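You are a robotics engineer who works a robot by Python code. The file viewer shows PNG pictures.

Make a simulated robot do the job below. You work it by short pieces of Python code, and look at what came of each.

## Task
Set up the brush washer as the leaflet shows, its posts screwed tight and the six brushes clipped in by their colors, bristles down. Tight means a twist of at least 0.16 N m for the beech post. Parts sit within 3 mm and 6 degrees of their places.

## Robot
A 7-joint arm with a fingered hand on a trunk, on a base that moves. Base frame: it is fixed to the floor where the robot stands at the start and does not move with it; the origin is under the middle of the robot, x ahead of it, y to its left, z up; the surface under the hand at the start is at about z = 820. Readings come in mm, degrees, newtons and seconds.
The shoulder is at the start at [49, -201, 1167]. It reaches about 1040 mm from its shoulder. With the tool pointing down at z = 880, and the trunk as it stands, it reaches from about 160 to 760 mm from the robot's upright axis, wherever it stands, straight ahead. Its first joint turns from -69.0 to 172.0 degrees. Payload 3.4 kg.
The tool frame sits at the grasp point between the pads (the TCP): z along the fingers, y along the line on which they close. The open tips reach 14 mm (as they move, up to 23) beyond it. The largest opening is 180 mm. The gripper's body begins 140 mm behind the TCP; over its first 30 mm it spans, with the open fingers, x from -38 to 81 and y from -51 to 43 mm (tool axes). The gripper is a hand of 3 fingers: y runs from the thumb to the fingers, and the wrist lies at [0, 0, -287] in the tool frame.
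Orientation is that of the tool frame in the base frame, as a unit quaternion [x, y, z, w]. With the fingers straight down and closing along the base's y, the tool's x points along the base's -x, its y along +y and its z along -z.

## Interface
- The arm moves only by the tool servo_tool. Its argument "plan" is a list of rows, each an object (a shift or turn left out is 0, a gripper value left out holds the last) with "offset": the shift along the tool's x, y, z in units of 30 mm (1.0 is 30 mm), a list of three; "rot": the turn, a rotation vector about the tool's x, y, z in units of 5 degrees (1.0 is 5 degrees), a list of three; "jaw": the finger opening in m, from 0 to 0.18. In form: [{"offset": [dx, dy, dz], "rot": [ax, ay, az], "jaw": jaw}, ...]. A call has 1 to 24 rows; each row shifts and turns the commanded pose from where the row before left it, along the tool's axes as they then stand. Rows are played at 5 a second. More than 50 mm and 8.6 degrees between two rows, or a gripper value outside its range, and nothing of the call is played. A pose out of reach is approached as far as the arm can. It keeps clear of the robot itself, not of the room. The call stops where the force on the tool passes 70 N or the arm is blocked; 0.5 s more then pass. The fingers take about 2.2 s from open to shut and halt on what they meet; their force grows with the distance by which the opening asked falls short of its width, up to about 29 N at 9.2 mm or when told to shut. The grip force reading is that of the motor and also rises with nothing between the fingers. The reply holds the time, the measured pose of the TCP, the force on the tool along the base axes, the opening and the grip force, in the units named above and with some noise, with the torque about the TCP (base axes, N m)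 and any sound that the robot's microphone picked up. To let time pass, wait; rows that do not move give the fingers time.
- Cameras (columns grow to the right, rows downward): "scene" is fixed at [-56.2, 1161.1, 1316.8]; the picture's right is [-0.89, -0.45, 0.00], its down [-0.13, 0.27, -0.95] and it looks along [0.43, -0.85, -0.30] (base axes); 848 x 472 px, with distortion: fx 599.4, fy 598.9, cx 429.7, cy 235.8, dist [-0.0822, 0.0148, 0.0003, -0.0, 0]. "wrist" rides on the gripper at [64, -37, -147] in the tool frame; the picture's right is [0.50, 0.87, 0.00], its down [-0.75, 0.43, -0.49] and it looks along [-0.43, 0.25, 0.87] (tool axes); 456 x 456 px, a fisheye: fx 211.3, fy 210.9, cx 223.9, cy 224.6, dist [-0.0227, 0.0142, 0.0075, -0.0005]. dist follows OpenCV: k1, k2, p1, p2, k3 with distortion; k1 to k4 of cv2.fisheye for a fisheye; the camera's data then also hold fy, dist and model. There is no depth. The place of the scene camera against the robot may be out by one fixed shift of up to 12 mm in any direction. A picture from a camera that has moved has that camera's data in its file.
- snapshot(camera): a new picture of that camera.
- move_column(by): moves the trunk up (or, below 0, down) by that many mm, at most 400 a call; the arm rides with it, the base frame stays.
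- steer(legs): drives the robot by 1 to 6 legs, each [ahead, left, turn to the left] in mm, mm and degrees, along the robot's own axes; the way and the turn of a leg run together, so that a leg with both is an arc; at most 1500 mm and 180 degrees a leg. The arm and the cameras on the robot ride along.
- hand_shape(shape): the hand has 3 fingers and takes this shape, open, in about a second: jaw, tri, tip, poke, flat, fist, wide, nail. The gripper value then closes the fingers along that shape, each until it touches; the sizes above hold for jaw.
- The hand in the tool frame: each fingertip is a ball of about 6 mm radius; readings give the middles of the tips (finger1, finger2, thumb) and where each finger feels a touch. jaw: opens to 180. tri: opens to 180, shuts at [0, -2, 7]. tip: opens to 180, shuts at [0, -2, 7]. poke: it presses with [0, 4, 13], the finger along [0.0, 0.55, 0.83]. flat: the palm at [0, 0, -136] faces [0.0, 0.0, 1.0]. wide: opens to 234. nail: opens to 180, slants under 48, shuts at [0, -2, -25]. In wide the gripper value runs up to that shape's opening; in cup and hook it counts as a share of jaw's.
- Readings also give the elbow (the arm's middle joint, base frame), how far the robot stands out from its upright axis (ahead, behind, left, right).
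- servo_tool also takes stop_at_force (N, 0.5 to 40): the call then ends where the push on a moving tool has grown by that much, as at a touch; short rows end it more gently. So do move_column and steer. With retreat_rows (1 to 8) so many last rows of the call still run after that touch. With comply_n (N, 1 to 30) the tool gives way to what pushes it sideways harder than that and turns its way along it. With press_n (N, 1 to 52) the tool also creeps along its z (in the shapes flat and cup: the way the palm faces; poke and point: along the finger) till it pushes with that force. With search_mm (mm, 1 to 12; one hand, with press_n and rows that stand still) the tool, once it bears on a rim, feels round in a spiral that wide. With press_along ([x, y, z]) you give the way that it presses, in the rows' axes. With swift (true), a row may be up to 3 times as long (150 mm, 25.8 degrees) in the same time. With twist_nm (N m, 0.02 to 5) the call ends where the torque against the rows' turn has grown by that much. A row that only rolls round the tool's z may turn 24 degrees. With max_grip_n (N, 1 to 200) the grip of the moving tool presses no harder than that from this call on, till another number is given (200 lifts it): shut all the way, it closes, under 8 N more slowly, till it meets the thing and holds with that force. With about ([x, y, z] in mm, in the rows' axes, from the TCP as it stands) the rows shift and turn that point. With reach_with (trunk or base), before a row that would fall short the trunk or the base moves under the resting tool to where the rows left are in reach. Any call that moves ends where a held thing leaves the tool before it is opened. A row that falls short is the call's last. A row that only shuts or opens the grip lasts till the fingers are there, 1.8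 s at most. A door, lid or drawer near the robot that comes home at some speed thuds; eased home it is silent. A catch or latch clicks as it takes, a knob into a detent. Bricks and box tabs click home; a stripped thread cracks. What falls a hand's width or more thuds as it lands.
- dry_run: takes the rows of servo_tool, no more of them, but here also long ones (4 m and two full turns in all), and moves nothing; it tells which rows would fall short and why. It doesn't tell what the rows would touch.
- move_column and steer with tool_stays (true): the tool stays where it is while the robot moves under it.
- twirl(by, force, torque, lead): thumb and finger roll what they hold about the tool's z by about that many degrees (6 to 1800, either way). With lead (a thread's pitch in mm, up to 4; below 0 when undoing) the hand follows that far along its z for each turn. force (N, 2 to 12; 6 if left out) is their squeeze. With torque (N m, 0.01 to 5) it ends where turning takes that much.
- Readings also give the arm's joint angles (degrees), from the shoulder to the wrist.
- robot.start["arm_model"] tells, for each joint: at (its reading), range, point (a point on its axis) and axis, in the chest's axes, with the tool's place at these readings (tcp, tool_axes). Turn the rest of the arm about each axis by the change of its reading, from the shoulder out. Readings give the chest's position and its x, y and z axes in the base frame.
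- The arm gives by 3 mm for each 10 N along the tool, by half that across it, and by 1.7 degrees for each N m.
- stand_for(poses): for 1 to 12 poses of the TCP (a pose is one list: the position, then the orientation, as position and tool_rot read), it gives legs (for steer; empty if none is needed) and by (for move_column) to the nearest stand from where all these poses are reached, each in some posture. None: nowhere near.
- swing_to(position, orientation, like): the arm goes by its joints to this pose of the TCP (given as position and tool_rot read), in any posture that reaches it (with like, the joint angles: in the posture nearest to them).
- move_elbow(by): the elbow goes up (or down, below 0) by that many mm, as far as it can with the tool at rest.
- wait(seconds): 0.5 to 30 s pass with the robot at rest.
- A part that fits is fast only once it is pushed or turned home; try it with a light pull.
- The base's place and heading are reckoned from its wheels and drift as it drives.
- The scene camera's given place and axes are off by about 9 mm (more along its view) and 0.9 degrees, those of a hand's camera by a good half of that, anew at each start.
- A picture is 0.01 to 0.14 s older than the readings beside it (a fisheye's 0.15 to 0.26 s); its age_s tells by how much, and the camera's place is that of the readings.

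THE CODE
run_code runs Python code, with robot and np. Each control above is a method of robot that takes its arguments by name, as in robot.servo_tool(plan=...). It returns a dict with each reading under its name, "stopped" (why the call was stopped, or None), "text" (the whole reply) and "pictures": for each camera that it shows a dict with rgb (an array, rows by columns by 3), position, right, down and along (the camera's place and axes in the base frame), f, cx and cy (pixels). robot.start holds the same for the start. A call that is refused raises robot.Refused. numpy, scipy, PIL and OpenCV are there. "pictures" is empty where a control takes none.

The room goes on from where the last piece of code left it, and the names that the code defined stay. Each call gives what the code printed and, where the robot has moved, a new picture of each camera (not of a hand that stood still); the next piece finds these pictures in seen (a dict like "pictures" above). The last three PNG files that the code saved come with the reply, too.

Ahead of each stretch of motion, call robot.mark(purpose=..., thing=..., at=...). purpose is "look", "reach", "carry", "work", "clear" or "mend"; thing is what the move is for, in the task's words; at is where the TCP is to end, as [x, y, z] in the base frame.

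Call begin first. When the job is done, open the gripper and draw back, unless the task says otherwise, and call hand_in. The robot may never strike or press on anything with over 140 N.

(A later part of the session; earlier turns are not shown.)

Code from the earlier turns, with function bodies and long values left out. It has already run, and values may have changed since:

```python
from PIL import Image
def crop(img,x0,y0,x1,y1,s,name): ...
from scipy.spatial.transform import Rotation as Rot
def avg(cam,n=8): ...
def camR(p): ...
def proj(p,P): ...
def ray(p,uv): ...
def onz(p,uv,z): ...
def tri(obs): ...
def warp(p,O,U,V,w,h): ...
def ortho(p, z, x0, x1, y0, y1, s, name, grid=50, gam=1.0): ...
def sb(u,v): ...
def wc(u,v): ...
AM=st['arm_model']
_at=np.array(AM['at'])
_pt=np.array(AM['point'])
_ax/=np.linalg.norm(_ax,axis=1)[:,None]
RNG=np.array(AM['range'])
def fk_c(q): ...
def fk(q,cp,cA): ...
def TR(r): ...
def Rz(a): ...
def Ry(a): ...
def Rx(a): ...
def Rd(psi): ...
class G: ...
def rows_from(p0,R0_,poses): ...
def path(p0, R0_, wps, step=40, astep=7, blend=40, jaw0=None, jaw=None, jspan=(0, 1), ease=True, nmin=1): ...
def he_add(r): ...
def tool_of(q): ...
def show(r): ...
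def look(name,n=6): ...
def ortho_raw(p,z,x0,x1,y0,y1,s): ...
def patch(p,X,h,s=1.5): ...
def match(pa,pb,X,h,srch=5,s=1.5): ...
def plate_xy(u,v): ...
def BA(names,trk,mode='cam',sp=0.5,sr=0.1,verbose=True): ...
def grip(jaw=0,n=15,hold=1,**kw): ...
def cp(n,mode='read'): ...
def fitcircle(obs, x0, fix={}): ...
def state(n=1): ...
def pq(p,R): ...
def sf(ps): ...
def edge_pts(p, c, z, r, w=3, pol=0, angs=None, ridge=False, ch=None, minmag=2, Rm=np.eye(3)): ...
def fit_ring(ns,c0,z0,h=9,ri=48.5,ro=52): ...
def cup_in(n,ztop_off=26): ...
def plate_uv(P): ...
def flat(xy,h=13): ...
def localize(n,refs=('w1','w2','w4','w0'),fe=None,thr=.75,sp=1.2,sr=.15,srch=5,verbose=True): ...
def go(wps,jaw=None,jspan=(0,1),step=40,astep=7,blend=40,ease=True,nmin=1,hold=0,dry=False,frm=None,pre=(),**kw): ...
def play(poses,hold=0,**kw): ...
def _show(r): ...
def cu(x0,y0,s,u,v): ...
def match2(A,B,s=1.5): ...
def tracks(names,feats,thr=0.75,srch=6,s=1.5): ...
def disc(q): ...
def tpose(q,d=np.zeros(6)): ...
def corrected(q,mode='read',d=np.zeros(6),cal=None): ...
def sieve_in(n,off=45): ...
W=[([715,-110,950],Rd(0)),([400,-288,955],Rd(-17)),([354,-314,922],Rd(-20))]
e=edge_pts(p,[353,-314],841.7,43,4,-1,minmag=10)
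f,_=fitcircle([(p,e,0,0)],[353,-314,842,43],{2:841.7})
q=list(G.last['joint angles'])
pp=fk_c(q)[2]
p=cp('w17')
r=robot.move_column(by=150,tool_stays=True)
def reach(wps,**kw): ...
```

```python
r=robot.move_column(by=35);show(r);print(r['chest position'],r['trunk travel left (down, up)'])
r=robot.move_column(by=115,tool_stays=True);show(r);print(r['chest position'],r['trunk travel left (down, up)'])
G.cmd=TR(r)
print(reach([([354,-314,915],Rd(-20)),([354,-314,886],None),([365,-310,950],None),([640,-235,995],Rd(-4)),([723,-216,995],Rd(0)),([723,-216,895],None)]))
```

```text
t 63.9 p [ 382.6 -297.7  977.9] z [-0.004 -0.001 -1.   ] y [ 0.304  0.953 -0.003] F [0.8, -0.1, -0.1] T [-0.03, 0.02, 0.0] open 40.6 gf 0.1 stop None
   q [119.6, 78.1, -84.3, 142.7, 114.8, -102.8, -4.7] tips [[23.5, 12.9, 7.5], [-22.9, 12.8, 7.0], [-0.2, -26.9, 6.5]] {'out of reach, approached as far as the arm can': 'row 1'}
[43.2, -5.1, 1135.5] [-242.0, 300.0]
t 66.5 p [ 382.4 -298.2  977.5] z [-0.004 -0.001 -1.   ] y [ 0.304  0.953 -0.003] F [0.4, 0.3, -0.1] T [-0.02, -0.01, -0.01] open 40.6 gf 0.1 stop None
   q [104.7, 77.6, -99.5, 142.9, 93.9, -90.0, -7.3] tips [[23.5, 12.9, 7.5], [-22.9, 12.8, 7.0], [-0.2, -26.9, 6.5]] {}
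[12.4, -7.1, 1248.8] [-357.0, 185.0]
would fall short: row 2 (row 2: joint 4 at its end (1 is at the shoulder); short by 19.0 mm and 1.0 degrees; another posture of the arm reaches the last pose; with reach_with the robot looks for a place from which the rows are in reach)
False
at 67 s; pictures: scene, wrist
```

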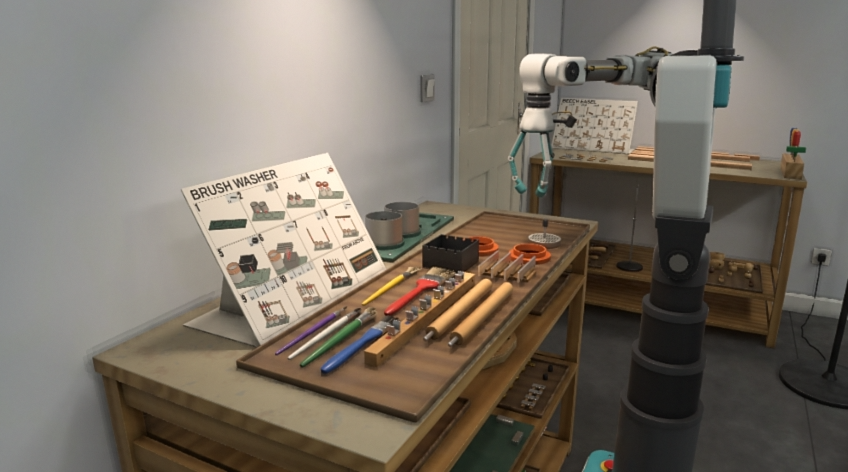

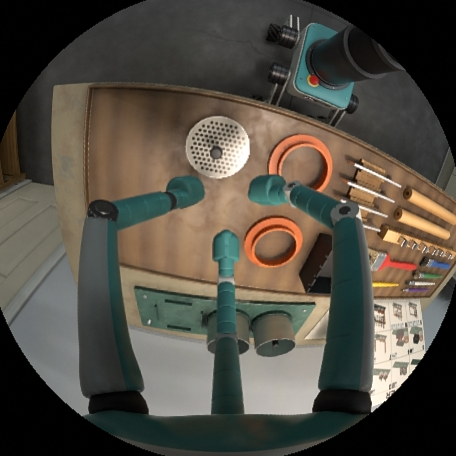

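```python
print(G.last['chest axes'])
def chest(zs,base=(0,0,0)):
    x=np.interp(zs,[900,1099,1119,1135,1169,1205,1249,1285,1450],[150,61,49,43.2,33.4,23.6,12.4,3,3])
    pit=np.degrees(np.arcsin((x-1)/325))
    B=Rz(base[2]);return np.array([base[0],base[1],0])+B@np.array([x,-5,zs]),(B@Ry(pit)).T
def rotm(a,t):
    K=np.array([[0,-a[2],a[1]],[a[2],0,-a[0]],[-a[1],a[0],0]]);return np.eye(3)+np.sin(t)*K+(1-np.cos(t))*K@K
_tcp=np.array(AM['tcp']);_tR=np.array(AM['tool_axes']).T
def fk_c(q):
    R=np.eye(3);t=np.zeros(3);pts=np.empty((7,3));axs=np.empty((7,3))
    for i in range(7):
        a=R@_ax[i];p=R@_pt[i]+t;pts[i]=p;axs[i]=a
        Ri=rotm(a,np.radians(q[i]-_at[i]));R=Ri@R;t=Ri@(t-p)+p
    return R@_tcp+t,R@_tR,pts,axs
def ik(P,Q,q0,zs,base=(0,0,0),it=40,marg=0,qref=None):
    cp_,cA=chest(zs,base);C=np.array(cA).T;Pc=C.T@(np.array(P)-cp_);Qc=C.T@Q
    q=np.array(q0,float);lo=RNG[:,0]+marg;hi=RNG[:,1]-marg
    for k in range(it):
        p,R,pts,axs=fk_c(q);E=Qc@R.T
        e=np.r_[Pc-p,300*Rot.from_matrix(E).as_rotvec()]
        if np.linalg.norm(e)<.3: break
        J=np.r_[np.cross(axs,p-pts).T,300*axs.T]*np.pi/180
        w=np.ones(7)
        for rep in range(3):
            Jw=J*w;dq=w*(Jw.T@np.linalg.solve(Jw@Jw.T+.3*np.eye(6),e))
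            bad=((q>=hi-1e-6)&(dq>0))|((q<=lo+1e-6)&(dq<0))
            if not bad.any(): break
            w[bad]=0
        m=abs(dq).max()
        if m>15: dq*=15/m
        q=np.clip(q+dq,lo,hi)
    return q,np.linalg.norm(e)
q0=np.array(G.last['joint angles'])
print(ik(*G.cmd,q0,1248.8))
tests={'sieve2':([354,-314,886],Rd(-20)),'sieve2hi':([360,-314,925],Rd(-20)),'col2':([352,-190,850],Rd(0)),'col2hi':([355,-190,885],Rd(0)),'cup2':([723,-215,990],Rd(0)),'cup2lo':([723,-215,895],Rd(0)),'cup1':([716,-108,935],Rd(0)),
'tub':([731,-326,880],Rd(0)),'slat4':([316,-60,858],Rd(-90)),'slat4hi':([318,-60,890],Rd(-90)),'slat4b':([316,-60,858],Rd(90)),'slat3':([346,-60,858],Rd(90)),'slot far':([762,-326,900],Rd(90))}
zs_=[1100,1170,1250,1300,1350,1400,1437]
print(zs_)
for k,(P,Q) in tests.items():
    out=[]
    for zs in zs_:
        q,e=ik(P,Q,q0,zs,it=60);out.append('%4.0f/%3.0f'%(e,q[3]))
    print('%-9s'%k,' '.join(out))
```

```text
[[0.9994, 0.0002, -0.0357], [0.0, 1.0, 0.0052], [0.0357, -0.0052, 0.9993]]
(array([104.08805773,  78.05074327, -99.9471779 , 141.89442096,
        93.41929342, -89.32513106,  -8.6746091 ]), np.float64(0.2654230896448046))
[1100, 1170, 1250, 1300, 1350, 1400, 1437]
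sieve2      32/144   22/144    1/144    0/140    0/136    0/131    0/127
sieve2hi    19/144   16/144    2/144    0/141    0/138    0/134    0/130
col2        50/144   37/144    7/144    0/140    0/135    0/129    0/125
col2hi      41/144   34/144   13/144    0/143    0/138    0/133    0/129
cup2         0/ 74    0/ 71    0/ 66    0/ 62    0/ 61    0/ 58    0/ 54
cup2lo       0/ 80    0/ 74    0/ 65    0/ 58    0/ 53    0/ 45    0/ 34
cup1         0/ 79    0/ 73    0/ 66    0/ 61    0/ 58    0/ 52    0/ 46
tub          0/ 75    0/ 67    0/ 56    0/ 46    0/ 38    4/ 20   13/ 20
slat4       33/144   35/144    8/144    0/141    0/136    0/131    0/126
slat4hi     30/144    8/144   16/144    0/144    0/139    0/134    0/130
slat4b      33/144   38/144    9/144    0/141    0/137    0/131    0/126
slat3       16/144   19/144    0/142    0/137    0/133    0/127    0/123
slot far     0/ 63    0/ 53    0/ 37    6/ 23   12/ 23   21/ 17   32/ 14
at 67 s; pictures: none, as the robot has not moved
```

```python
r=robot.move_column(by=80,tool_stays=True);show(r);print(r['chest position'],r['trunk travel left (down, up)'])
G.cmd=TR(r)
ok=reach([([354,-314,915],Rd(-20)),([354,-314,886],None),([365,-310,950],None),([640,-235,995],Rd(-4)),([723,-216,995],Rd(0)),([723,-216,895],None)])
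if ok:
    r=go([([355,-314,915],Rd(-20)),([355,-314,905],Rd(-20))],jaw=32,step=30,blend=10,hold=1)
    look('w18');p=cp('w18');e=edge_pts(p,[354,-314],841.7,43,4,-1,minmag=10);f,_=fitcircle([(p,e,0,0)],[353,-314,842,43],{2:841.7});print(len(e),f,p['P'])
```

```text
t 68.9 p [ 382.4 -296.5  976.9] z [-0.004 -0.001 -1.   ] y [ 0.304  0.953 -0.003] F [0.2, 0.1, -1.1] T [-0.02, 0.01, -0.02] open 40.6 gf 0.1 stop None
   q [93.9, 75.8, -106.5, 140.6, 80.3, -81.5, -6.8] tips [[23.5, 12.9, 7.5], [-22.9, 12.8, 7.0], [-0.2, -26.9, 6.5]] {}
[4.0, -7.1, 1329.0] [-437.0, 105.0]
t 70.4 p [ 354.7 -314.4  906.3] z [-0.002  0.    -1.   ] y [ 0.341  0.94  -0.   ] F [0.0, -0.3, -0.4] T [0.02, -0.01, -0.03] open 34.3 gf 0.1 stop None
   q [84.5, 79.0, -111.6, 140.5, 67.3, -74.2, -5.1] tips [[19.6, 10.8, 6.1], [-19.1, 11.2, 6.9], [0.2, -23.0, 6.9]] {}
   err [-0.3 -0.4  1.3] [0.02 0.11 0.08]
w18 [ 354.7 -313.4  907.2]
53 [ 351.73 -313.48  841.7    42.34] [ 354.58561363 -314.30174664  906.60894838]
at 70 s; pictures: scene, wrist
```

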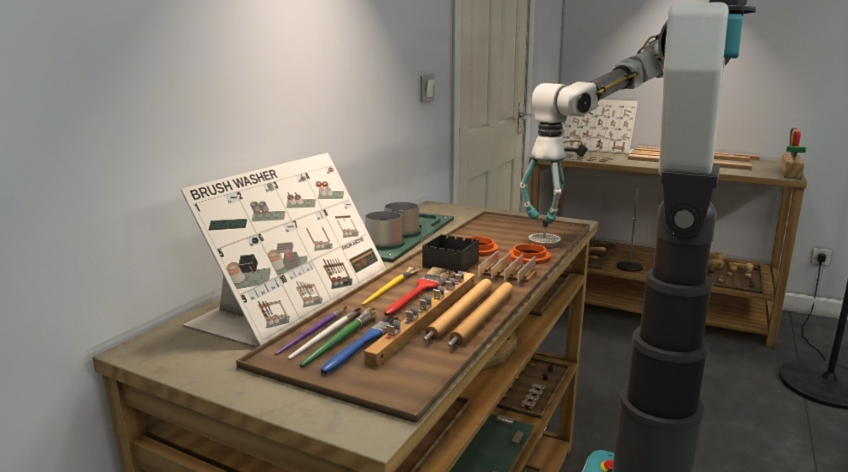

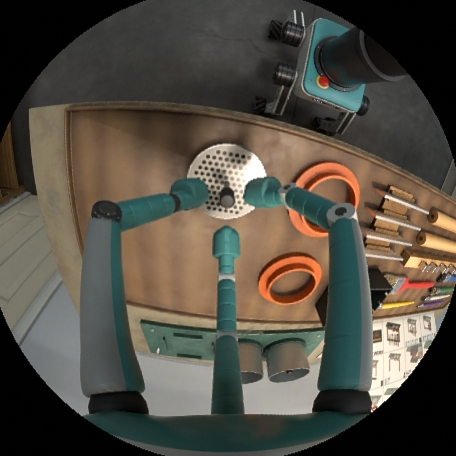

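```python
f,_=fitcircle([(p,e,0,0)],[353,-314,842,43],{3:43});print(f)
r=go([([f[0]+.2,f[1]-.3,f[2]+44],Rd(-20))],jaw=24,step=12)
r=grip(3,8)
if len(r.get('touch',[]))==3 and r['opening']>7:
    robot.mark(purpose='carry',thing='second sieve',at=[723.5,-217,896])
    r=go([([362,-311,950],Rd(-20)),([620,-243,997],Rd(-4)),([724,-216.5,995],Rd(0)),([724,-216.5,980],Rd(0))],step=38,blend=30,hold=2)
    look('w19');localize('w19');print(sieve_in('w19'))
    crop(G.pics['w19']['rgb'],130,110,320,300,6,'a.png')
```

```text
[ 352.8  -313.25  838.39   43.  ]
t 71.7 p [ 352.7 -313.6  883.5] z [-0.002  0.    -1.   ] y [ 0.341  0.94  -0.   ] F [-0.2, -0.2, -0.1] T [-0.02, 0.03, 0.03] open 21.2 gf 0.0 stop None
   q [81.5, 77.9, -112.9, 138.9, 63.7, -71.6, -4.3] tips [[14.0, 8.0, 7.4], [-14.2, 8.0, 7.4], [-0.1, -16.2, 7.0]] {}
   err [-0.3 -0.1  1.1] [0.02 0.11 0.08]
t 73.1 p [ 352.6 -313.2  883.5] z [-0.002  0.    -1.   ] y [ 0.341  0.94  -0.   ] F [0.0, 0.6, -0.2] T [-0.02, -0.02, -0.01] open 9.1 gf 8.0 stop None
   q [81.4, 77.8, -112.9, 138.9, 63.6, -71.6, -4.2] tips [[9.1, 6.0, 6.4], [-9.7, 6.2, 6.7], [0.3, -8.7, 6.9]] {'mean force': [0.06, -0.22, 0.22], 'touch': [[6.0, 3.9, 6.8], [-7.1, 3.5, 7.6], [-0.3, -6.3, 7.4]]}
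t 76.4 p [ 724.6 -218.6  980.7] z [ 0.002  0.002 -1.   ] y [-0.002  1.     0.002] F [0.0, -0.4, -1.2] T [-0.02, -0.02, -0.02] open 8.9 gf 8.1 stop None
   q [89.3, 27.0, -98.4, 64.1, 92.8, -81.5, -53.0] tips [[9.1, 6.0, 6.4], [-9.7, 6.2, 6.7], [0.0, -10.3, 6.8]] {'mean force': [0.13, -0.17, -0.72], 'touch': [[6.1, 4.1, 7.2], [-6.9, 4.0, 6.5], [0.0, -5.9, 7.6]]}
   err [ 0.6 -2.1  0.7] [ 0.11 -0.11  0.11]
w19 [ 725.4 -217.3  980.8]
loc w19 42 D [-1.19  0.04  0.35  0.01  0.16 -0.04] med 0.16
((array([ 724.99, -216.14,  936.  ,   43.73]), np.float64(0.17)), 45, array([ 723.8, -218.3,  981. ]))
at 76 s; pictures: scene, wrist, a.png
```

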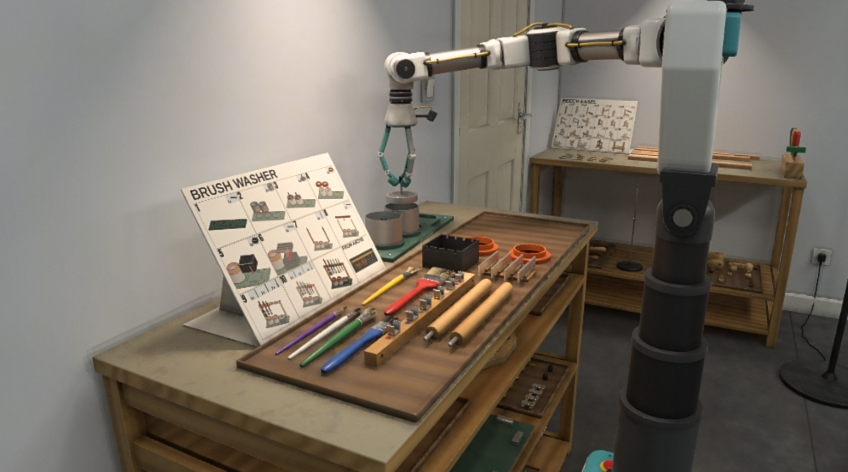

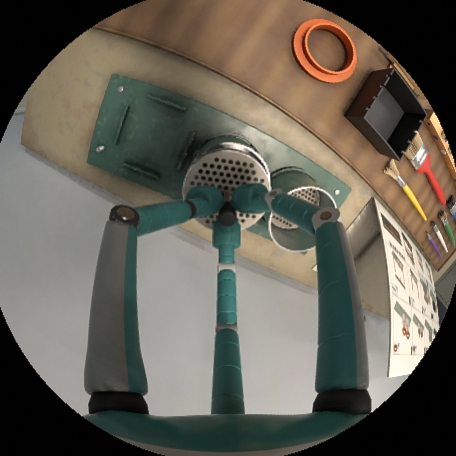

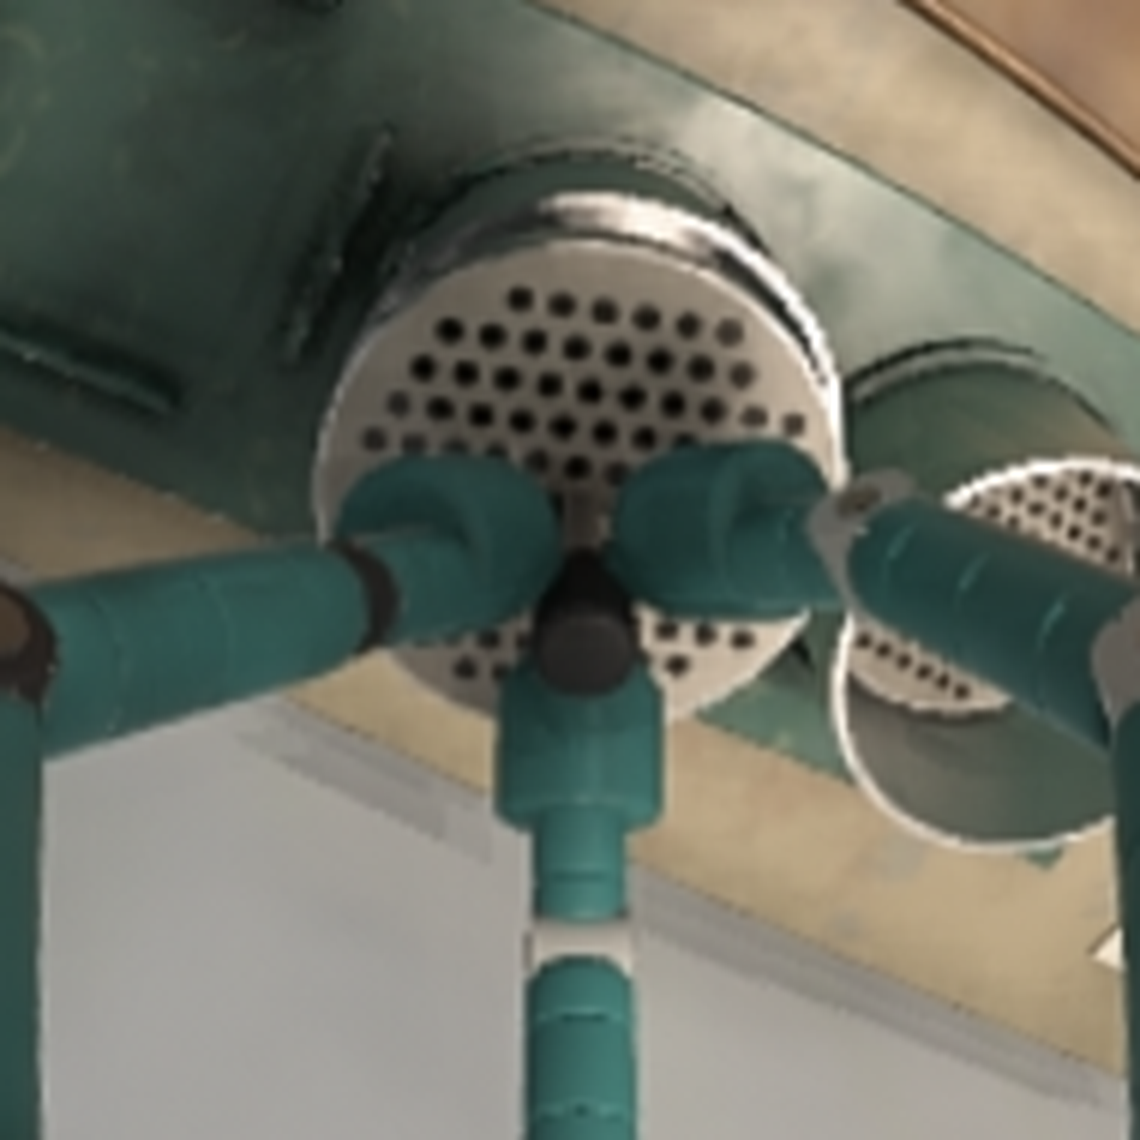

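```python
r=go([([723.7,-215,975],Rd(0)),([723.7,-215,889],Rd(0))],step=8,blend=0,ease=False,stop_at_force=3)
look('w20')
ims=[]
for n in('w1','w13','w14','w17','w18','w19'):
    ims.append(ortho(cp(n),851,420,550,-255,-125,4,None,grid=20))
Image.fromarray(np.vstack([np.hstack(ims[:3]),np.hstack(ims[3:])])).save('a.png')
crop(G.pics['w14']['rgb'],280,20,440,240,6,'b.png')
```

```text
t 80.9 p [ 724.6 -214.3  893. ] z [ 0.004  0.002 -1.   ] y [-0.     1.     0.002] F [-0.9, 0.0, 0.5] T [-0.01, 0.0, 0.04] open 9.0 gf 7.7 stop stopped in row 12: the force on the tool changed by as much as was asked; the commanded pose now lies on the row's line, as far along as the tool got
   q [81.4, 23.7, -99.1, 57.9, 89.4, -74.7, -55.0] tips [[9.1, 6.0, 6.4], [-9.7, 6.2, 6.7], [0.0, -10.3, 6.8]] {'touch': [[6.1, 4.1, 7.3], [-7.1, 4.1, 7.2], [-0.4, -5.6, 6.7]]}
   err [0.9 0.7 0. ] [ 0.11 -0.23  0.  ]
w20 [ 724.6 -214.1  893.6]
at 81 s; pictures: scene, wrist, a.png, b.png
```

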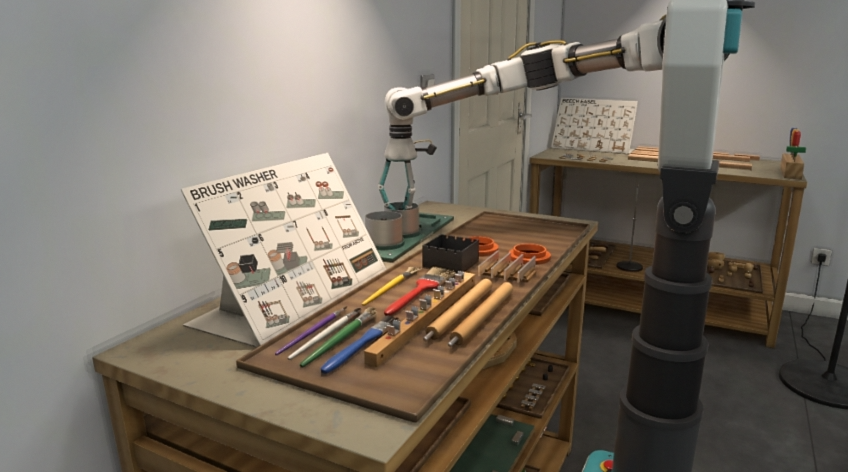

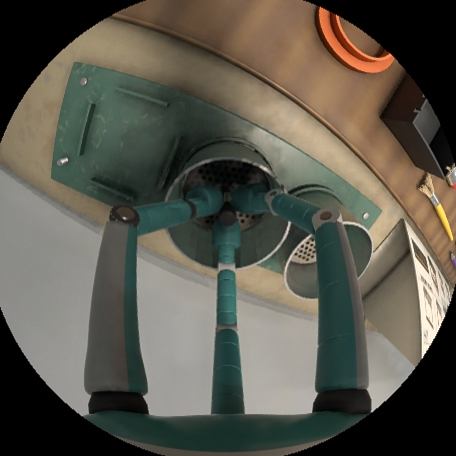

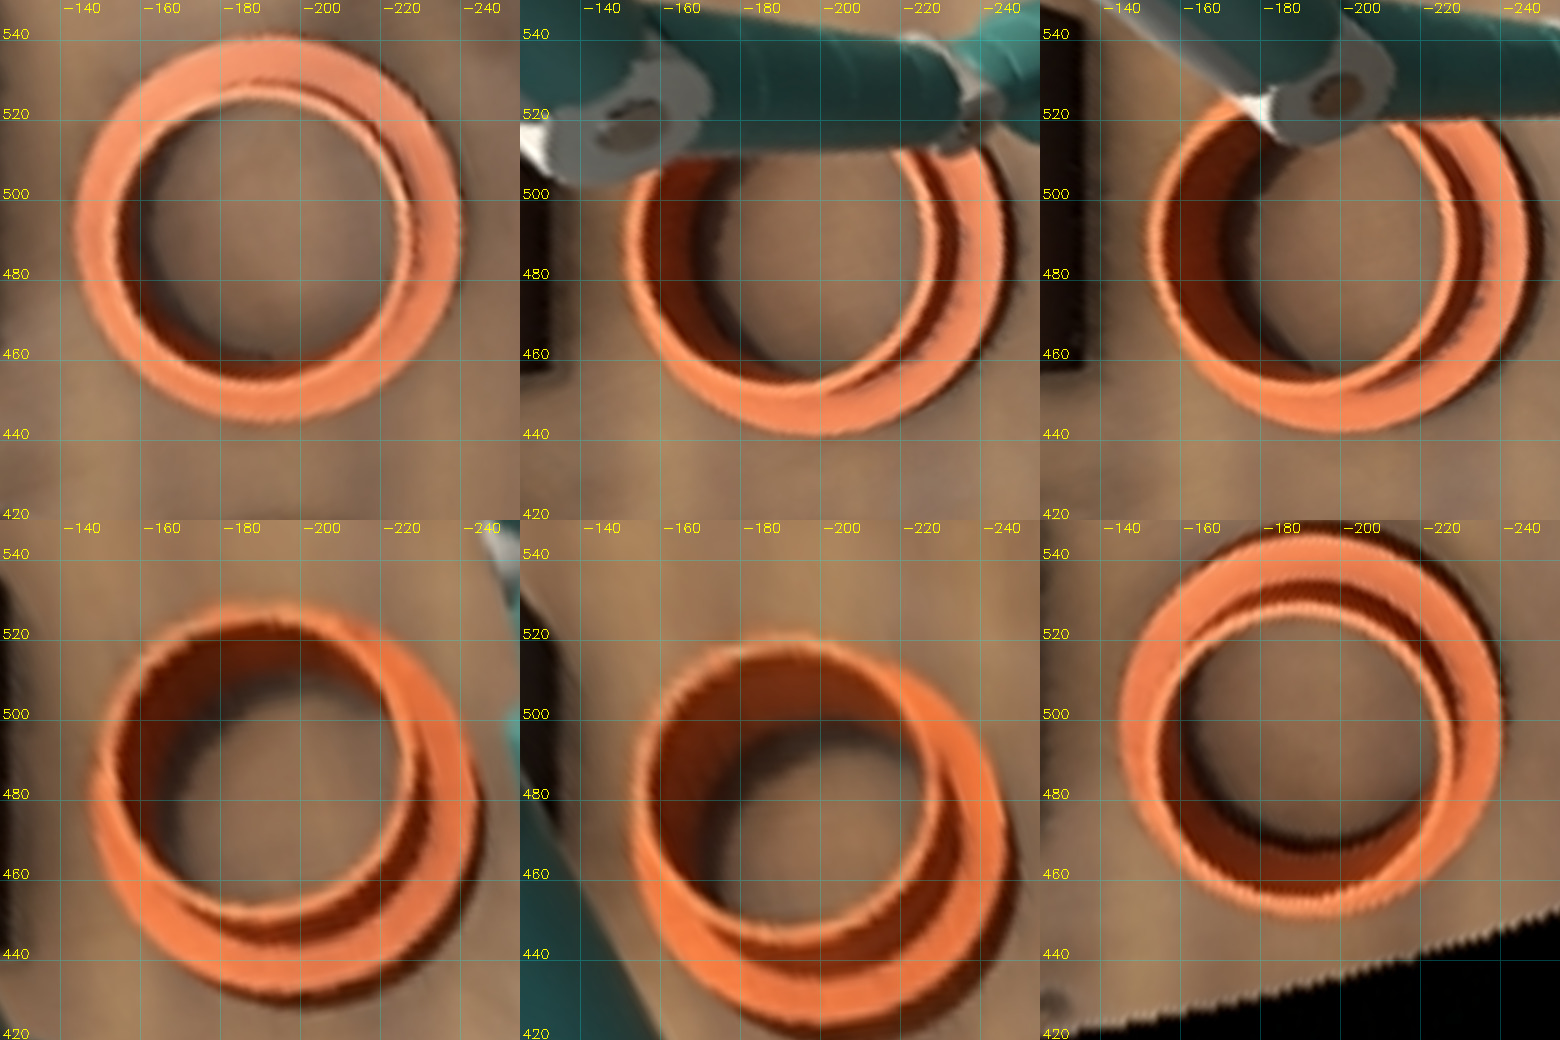

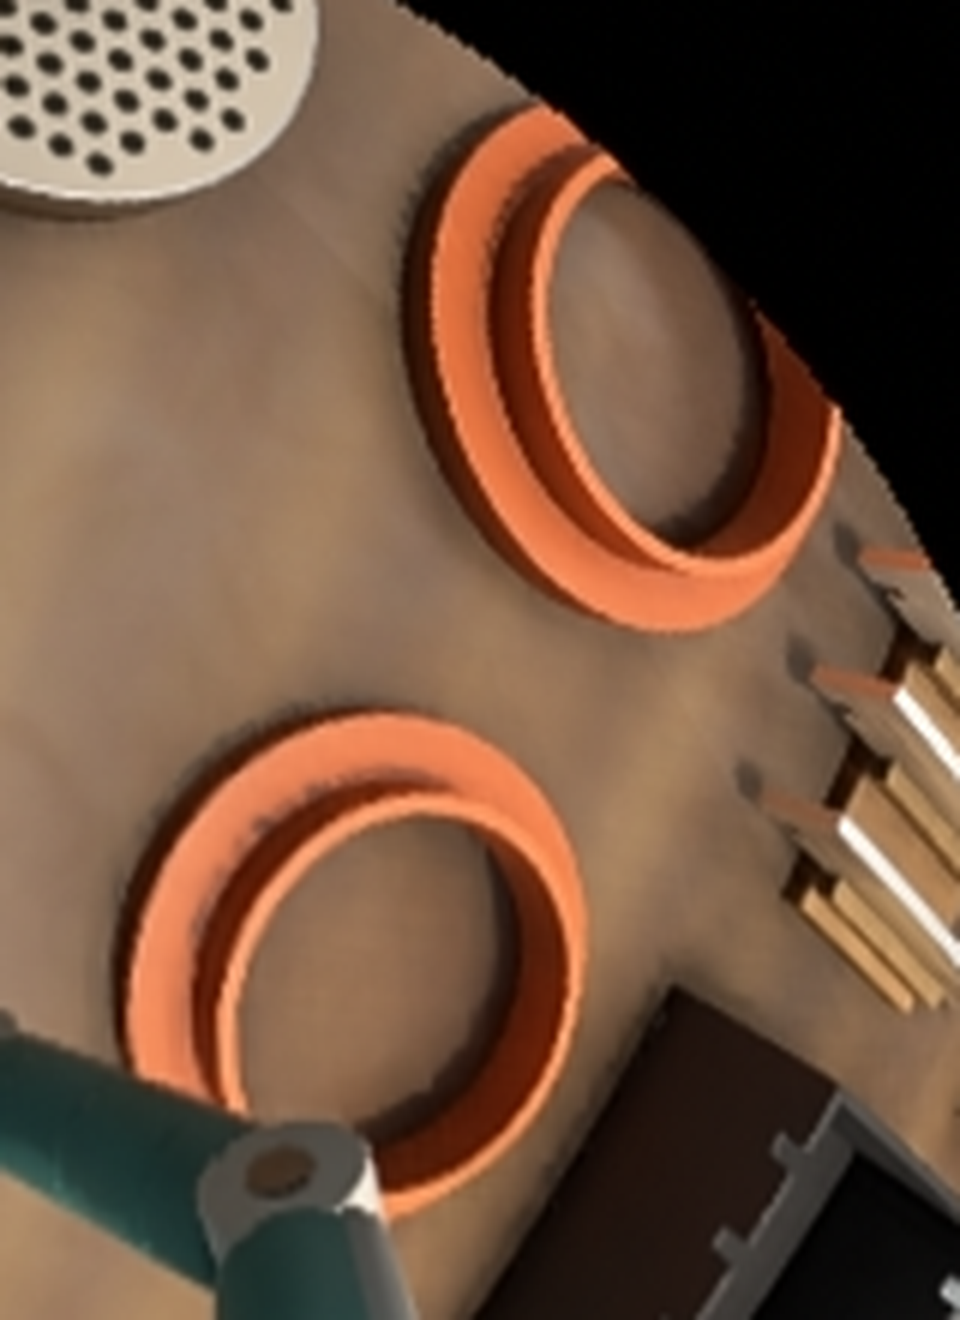

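```python
for n in('w13','w14','w17','w18'): localize(n,sp=2,sr=.3,srch=9)
OR=[.6,.6,-.2]
obs=[];obs2=[]
for n in('w0','w1','w13','w14','w19'):
    p=cp(n)
    e=edge_pts(p,[490,-189],838,50.5,3,-1,minmag=10,ch=OR);obs.append((p,e,0,0))
    e=edge_pts(p,[490,-189],851,36.5,2.5,ridge=1,minmag=10,ch=OR);obs2.append((p,e,0,0))
print('flange',fitcircle(obs,[490,-189,838,50]),'neck mid',fitcircle(obs2,[490,-189,851,36.5]))
W=[([723,-215,950],Rd(0)),([520,-192,945],Rd(0)),([491,-189,895],Rd(0))]
if reach(W+[([491,-189,850],None)]):
    robot.mark(purpose='clear',thing='second sieve',at=[723,-215,950])
    r=grip(24,10,hold=0)
    robot.mark(purpose='reach',thing='first collar',at=[490,-189,852])
    r=go(W,jaw=104,jspan=(.2,.9),blend=25,step=35,hold=1)
    look('w21');ortho(cp('w21'),851,420,560,-260,-120,6,'a.png',grid=20)
```

```text
loc w13 26 D [-0.31  0.16  0.44  0.06 -0.08  0.14] med 0.13
loc w14 28 D [-0.11  0.39 -0.09  0.14  0.12  0.04] med 0.13
loc w17 20 D [ 1.3   0.97 -2.24 -0.02  0.17  0.01] med 0.13
loc w18 4 D [ 1.99 -0.52  1.44 -0.16 -0.21 -0.05] med 0.09
flange (array([ 489.74, -188.98,  836.28,   50.49]), np.float64(0.25)) neck mid (array([ 489.88, -189.01,  848.82,   37.29]), np.float64(0.38))
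t 82.5 p [ 724.5 -214.9  893.8] z [ 0.008  0.002 -1.   ] y [-0.002  1.     0.002] F [-0.9, -1.0, 1.8] T [0.06, -0.05, -0.03] open 23.0 gf 0.0 stop None
   q [81.5, 23.8, -99.0, 58.0, 89.4, -74.7, -55.0] tips [[14.9, 9.4, 7.1], [-13.5, 8.9, 7.0], [0.1, -18.3, 8.2]] {'mean force': [-0.53, -0.53, 0.72], 'touch': [[38.4, 21.8, -13.6], [-38.2, 22.7, -12.7], None]}
t 85.5 p [ 491.1 -189.1  891.7] z [ 0.006  0.002 -1.   ] y [-0.002  1.     0.002] F [0.2, -0.1, -0.3] T [0.0, 0.0, -0.01] open 102.8 gf 0.1 stop None
   q [80.7, 50.0, -104.5, 118.6, 73.3, -74.2, -18.2] tips [[50.1, 29.9, 6.6], [-50.1, 29.4, 6.7], [0.3, -57.8, 6.8]] {}
   err [ 0.1 -0.1 -3.3] [ 0.11 -0.34  0.11]
w21 [ 490.8 -187.4  893.4]
at 86 s; pictures: scene, wrist, a.png
```

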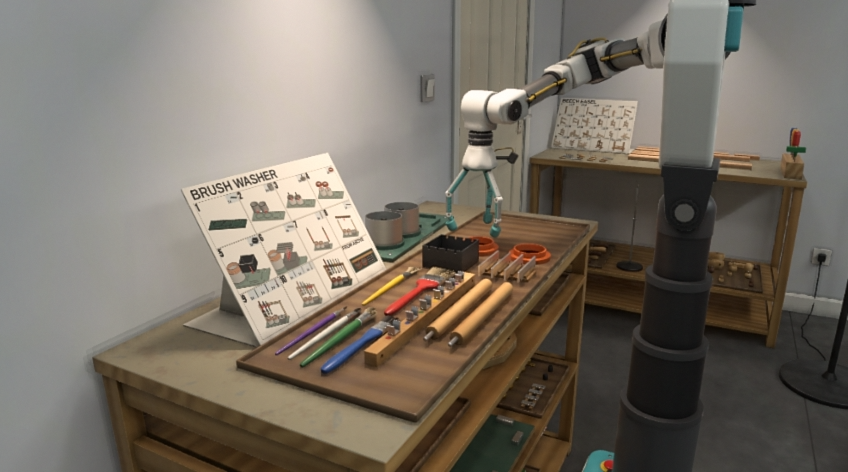

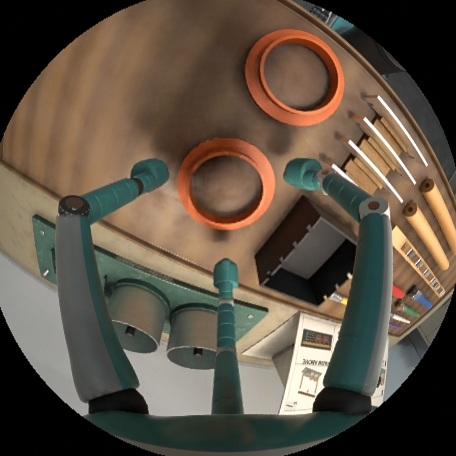

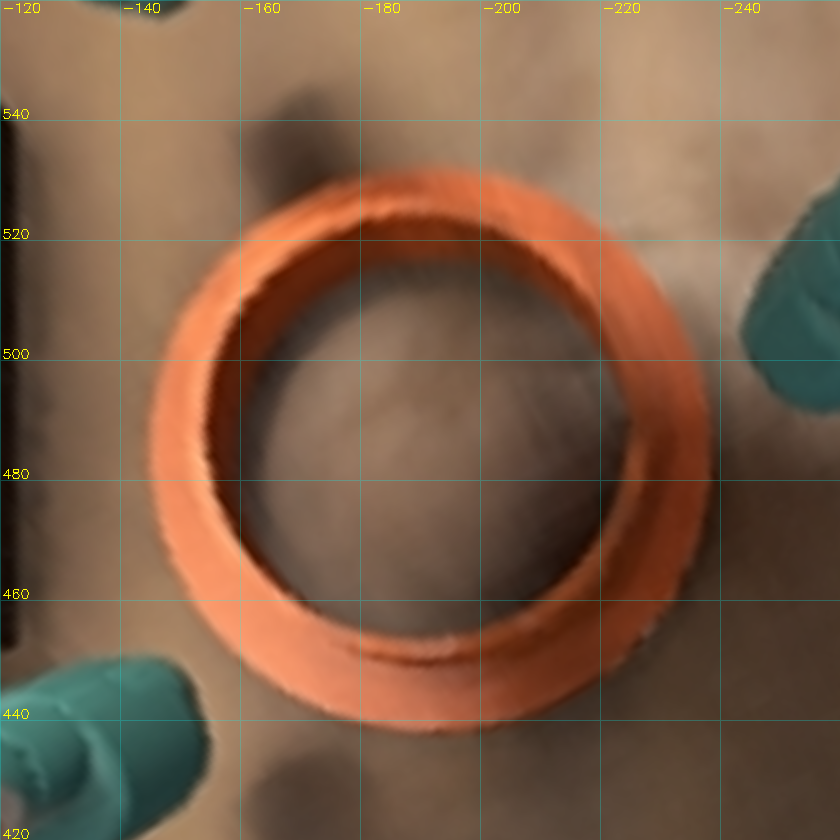

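```python
RG=[1,-.5,-.5]
def collar_in(n,c,z):
    p=cp(n);f=[c[0],c[1],z,50.5]
    for w in(5,2):
        e=edge_pts(p,f[:2],f[2],50.5,w,-1,minmag=5,ch=RG);f,m=fitcircle([(p,e,0,0)],f,{3:50.5})
    return f,m,len(e),p['P'].round(1)
print(collar_in('w21',[490,-189],836),collar_in('w21',[352,-190],836),G.cmd[0])
f=collar_in('w21',[490,-189],836)[0];P=cp('w21')['P']
tgt=G.cmd[0]+(np.array([f[0],f[1]-.5,f[2]+15.5])-P);print(tgt)
r=go([(tgt,Rd(0))],jaw=90,step=18)
r=grip(70,8)
look('w22');print(collar_in('w22',[490,-189],836));crop(G.pics['w22']['rgb'],110,90,340,320,5,'a.png')
```

```text
(array([ 489.44, -189.01,  836.23,   50.5 ]), np.float64(0.18), 72, array([ 491. , -188.7,  892.4])) (array([ 354.83, -188.98,  835.36,   50.5 ]), np.float64(0.12), 72, array([ 491. , -188.7,  892.4])) [ 491. -189.  895.]
[ 489.45011816 -189.80523558  854.30208745]
t 86.9 p [ 490.2 -191.3  852.6] z [ 0.006  0.002 -1.   ] y [-0.002  1.     0.002] F [-0.4, 0.0, 0.4] T [0.03, -0.01, 0.0] open 88.9 gf 0.1 stop None
   q [77.6, 49.2, -105.5, 116.4, 70.0, -71.7, -18.3] tips [[43.5, 25.8, 7.1], [-43.9, 25.1, 7.5], [0.1, -50.6, 7.3]] {}
   err [ 0.7 -1.5 -1.7] [ 0.11 -0.34  0.11]
t 88.3 p [ 490.1 -191.5  852.5] z [ 0.006  0.002 -1.   ] y [-0.002  1.     0.002] F [0.7, 0.5, 0.4] T [0.01, 0.0, 0.02] open 72.8 gf 8.0 stop None
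   q [77.5, 49.2, -105.5, 116.5, 70.0, -71.7, -18.3] tips [[36.9, 22.1, 6.9], [-36.9, 21.7, 7.4], [0.3, -42.0, 7.4]] {'mean force': [-0.3, -0.08, 0.1], 'touch': [[34.3, 19.5, 7.3], [-33.7, 18.8, 7.0], [-0.1, -36.9, 7.4]]}
w22 [ 488.8 -188.6  853.2]
(array([ 488.67, -189.07,  837.11,   50.5 ]), np.float64(0.21), 59, array([ 489.5, -190.5,  852.8]))
at 88 s; pictures: scene, wrist, a.png
```

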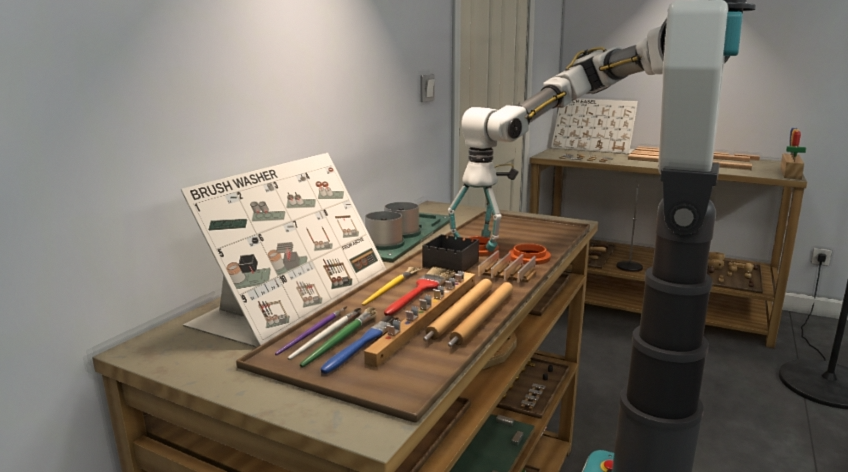

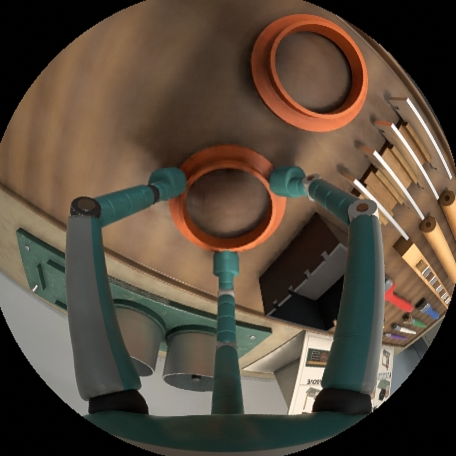

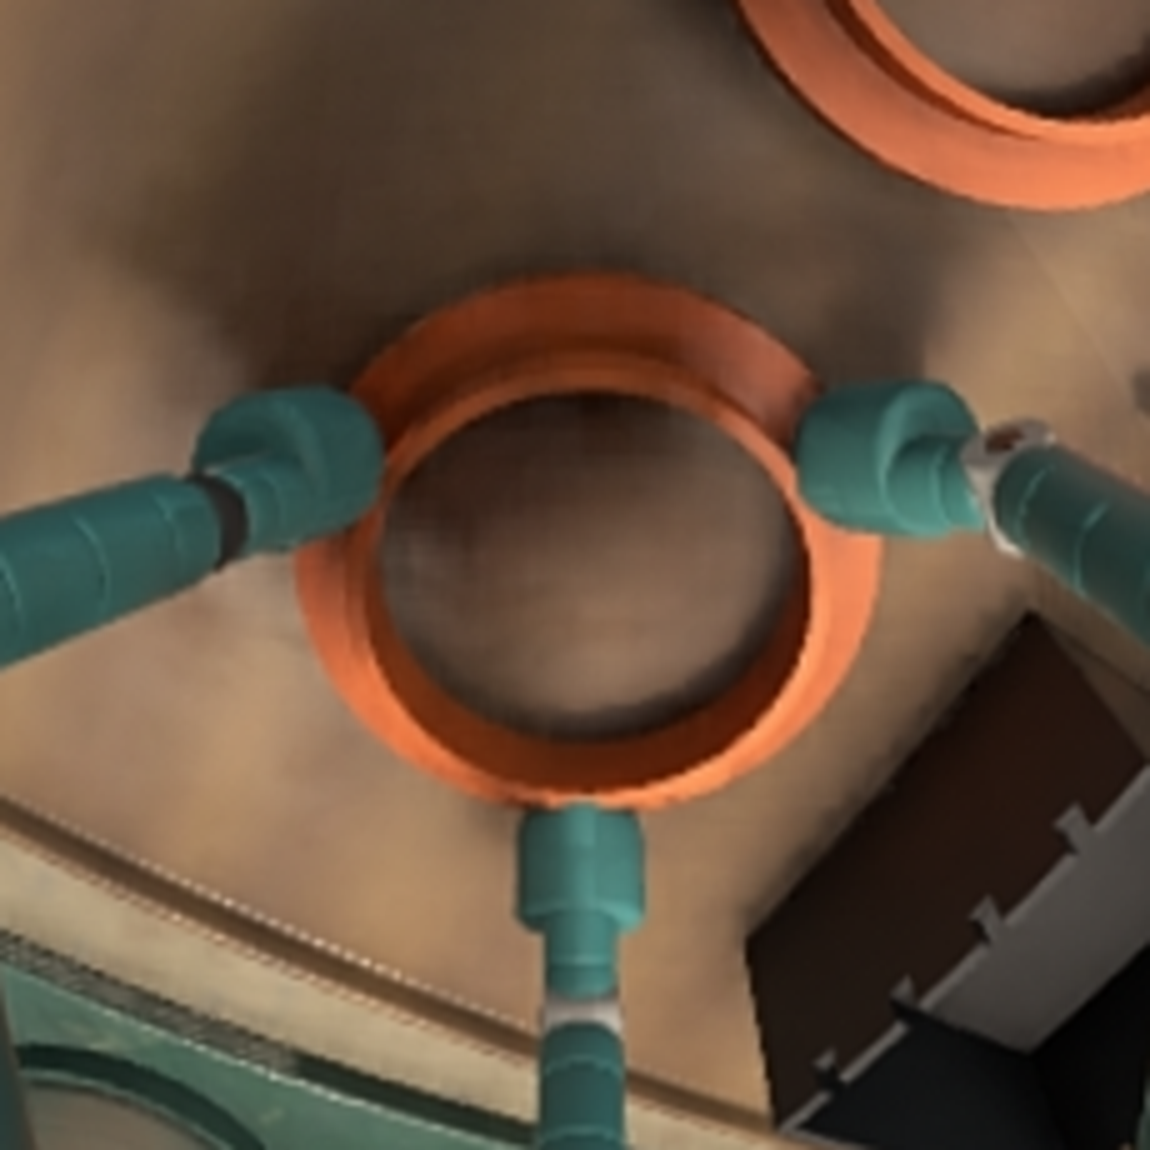

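```python
W=[([492,-189,925],Rd(0)),([640,-135,968],Rd(0)),([716,-109.5,962],Rd(0)),([716,-109.5,947],Rd(0))]
if reach(W+[([716,-109.5,920],None)]):
    robot.mark(purpose='carry',thing='first collar',at=[716,-109.5,927])
    r=go(W,step=35,blend=30,hold=2)
    look('w23');localize('w23');p=cp('w23');print(collar_in('w23',p['P'][:2],p['P'][2]-15.6))
    e=edge_pts(p,[723.6,-215.1],908.5,45.7,4,ridge=1);print('cup2',fitcircle([(p,e,0,0)],[723,-215,908.5,45.7],{2:908.5}))
    ortho(p,908.5,640,800,-280,-30,5,'a.png',grid=20)
```

```text
t 91.3 p [ 714.9 -108.6  947.7] z [ 0.002 -0.002 -1.   ] y [-0.002  1.    -0.002] F [0.3, 0.0, 0.1] T [0.01, -0.01, -0.03] open 72.7 gf 8.2 stop None
   q [85.5, 18.1, -96.7, 64.0, 89.0, -80.6, -43.8] tips [[36.7, 20.8, 7.1], [-36.9, 21.7, 7.4], [0.3, -42.0, 7.4]] {'mean force': [0.05, -0.06, -0.09], 'touch': [[34.7, 18.9, 6.9], [-35.1, 19.2, 6.9], [-0.1, -38.4, 7.2]]}
   err [-1.1  0.9  0.7] [-0.11 -0.11  0.11]
w23 [ 714.3 -108.8  948.8]
loc w23 12 D [ 0.55 -0.89  0.22 -0.03 -0.02 -0.04] med 0.11
(array([ 714.08, -108.93,  931.71,   50.5 ]), np.float64(0.25), 55, array([ 715.2, -110. ,  948.3]))
cup2 (array([ 723.02, -213.99,  908.5 ,   45.47]), np.float64(0.38))
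at 91 s; pictures: scene, wrist, a.png
```

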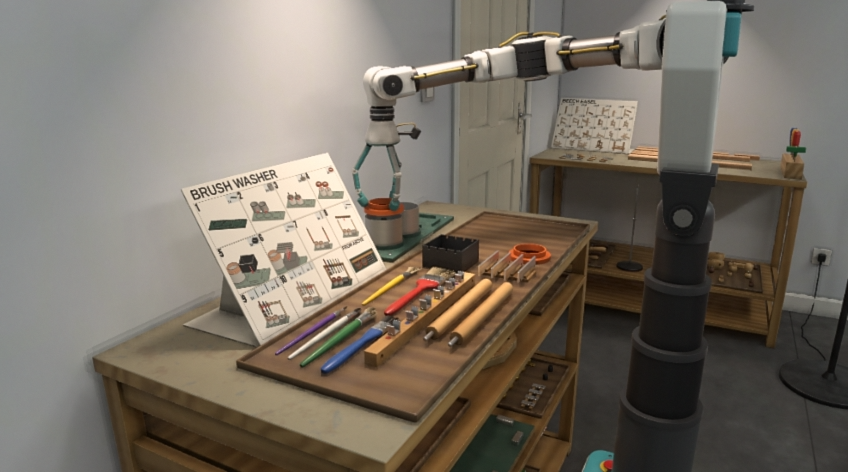

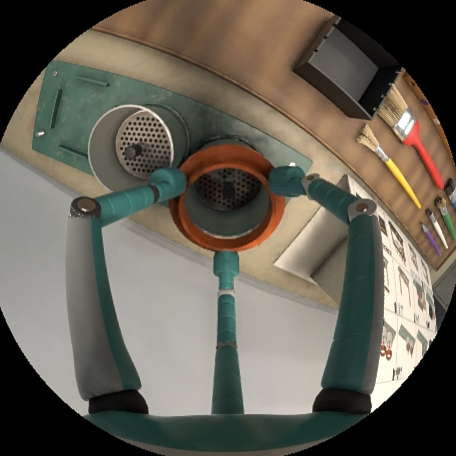

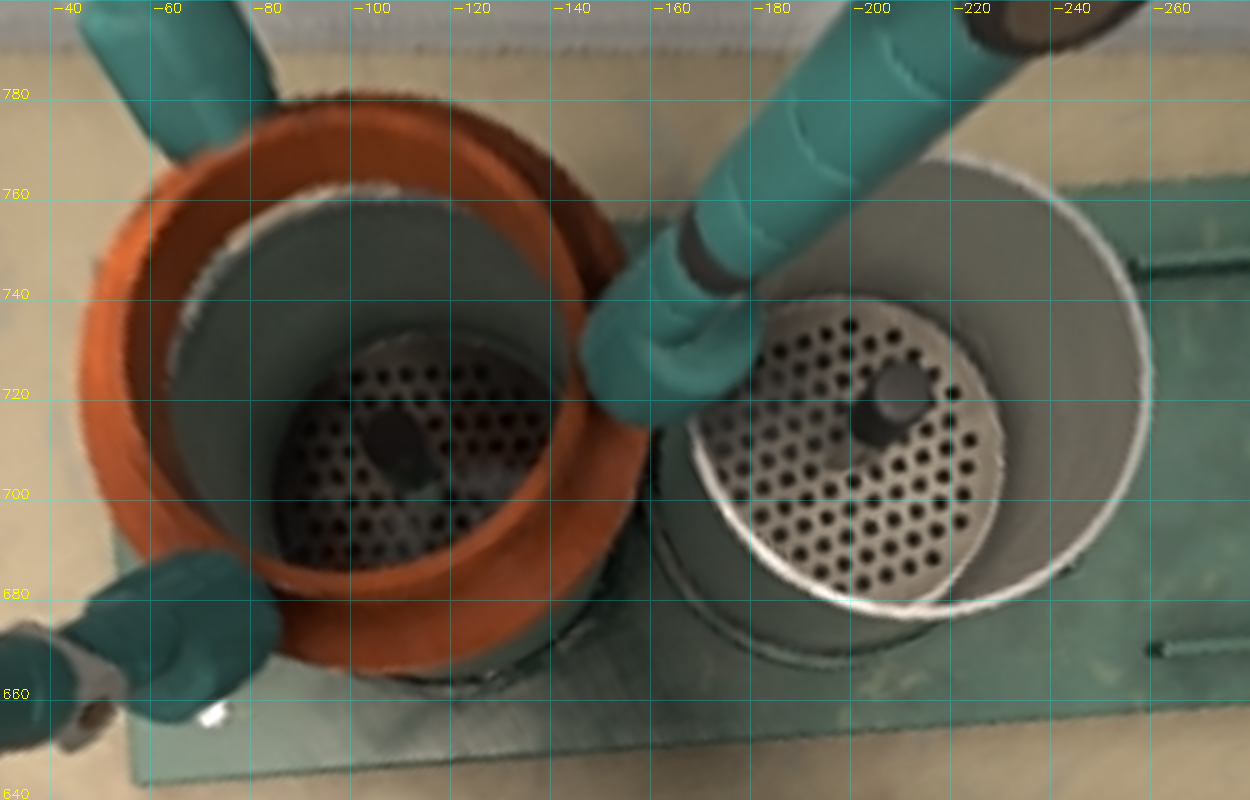

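```python
e=edge_pts(p,[715.8,-108.3],908.5,45.6,3,ridge=1,angs=np.arange(-10,75,4),ch=[0,.5,.5]);cu1=fitcircle([(p,e,0,0)],[715,-108,908.5,45.6],{2:908.5,3:45.6});print(cu1,len(e))
def collar_held(n,off=15.7):
    p=cp(n);c=p['P']+off*p['R'][:,2];f=[c[0],c[1],c[2],50.5]
    for w in(4,2):
        e=edge_pts(p,f[:2],f[2],50.5,w,-1,minmag=5,ch=RG);f,m=fitcircle([(p,e,0,0)],f,{2:c[2]})
    return f,m,len(e)
ch_=collar_held('w23');print(ch_)
d=(np.array(cu1[0][:2])+[715.3,-108.3])/2-ch_[0][:2];print(d)
t=G.cmd[0]+np.r_[d,0]
r=go([([t[0],t[1],941],Rd(0)),([t[0],t[1],922],Rd(0))],step=5,blend=0,ease=False,stop_at_force=3)
look('w24');localize('w24');print(collar_in('w24',t[:2],912))
S1=avg('scene',4);crop(S1['rgb'],350,170,450,260,10,'a.png')
```

```text
(array([ 716.92, -107.42,  908.5 ,   45.6 ]), np.float64(0.71)) 22
(array([ 713.75, -109.12,  932.63,   50.23]), np.float64(0.26), 55)
[2.36 1.26]
t 92.9 p [ 717.8 -109.   934.7] z [ 0.    -0.002 -1.   ] y [ 0.     1.    -0.002] F [0.7, -0.1, 1.0] T [0.0, 0.04, 0.0] open 72.7 gf 8.6 stop stopped in row 6: the force on the tool changed by as much as was asked; the commanded pose now lies on the row's line, as far along as the tool got
   q [84.1, 16.9, -96.5, 61.6, 88.3, -80.0, -44.8] tips [[36.7, 20.8, 7.1], [-37.6, 21.4, 6.2], [0.3, -42.0, 7.4]] {'touch': [[34.3, 17.7, 6.6], [-33.5, 18.8, 7.0], [-1.1, -38.3, 7.2]]}
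   err [-0.6 -0.8  0. ] [-0.11  0.    0.  ]
w24 [ 716.7 -108.2  934.5]
loc w24 11 D [ 0.35  0.25 -0.54 -0.06 -0.01  0.07] med 0.12
(array([ 716.54, -107.72,  917.05,   50.5 ]), np.float64(0.31), 54, array([ 717.6, -108.8,  934. ]))
at 93 s; pictures: scene, wrist, a.png
```

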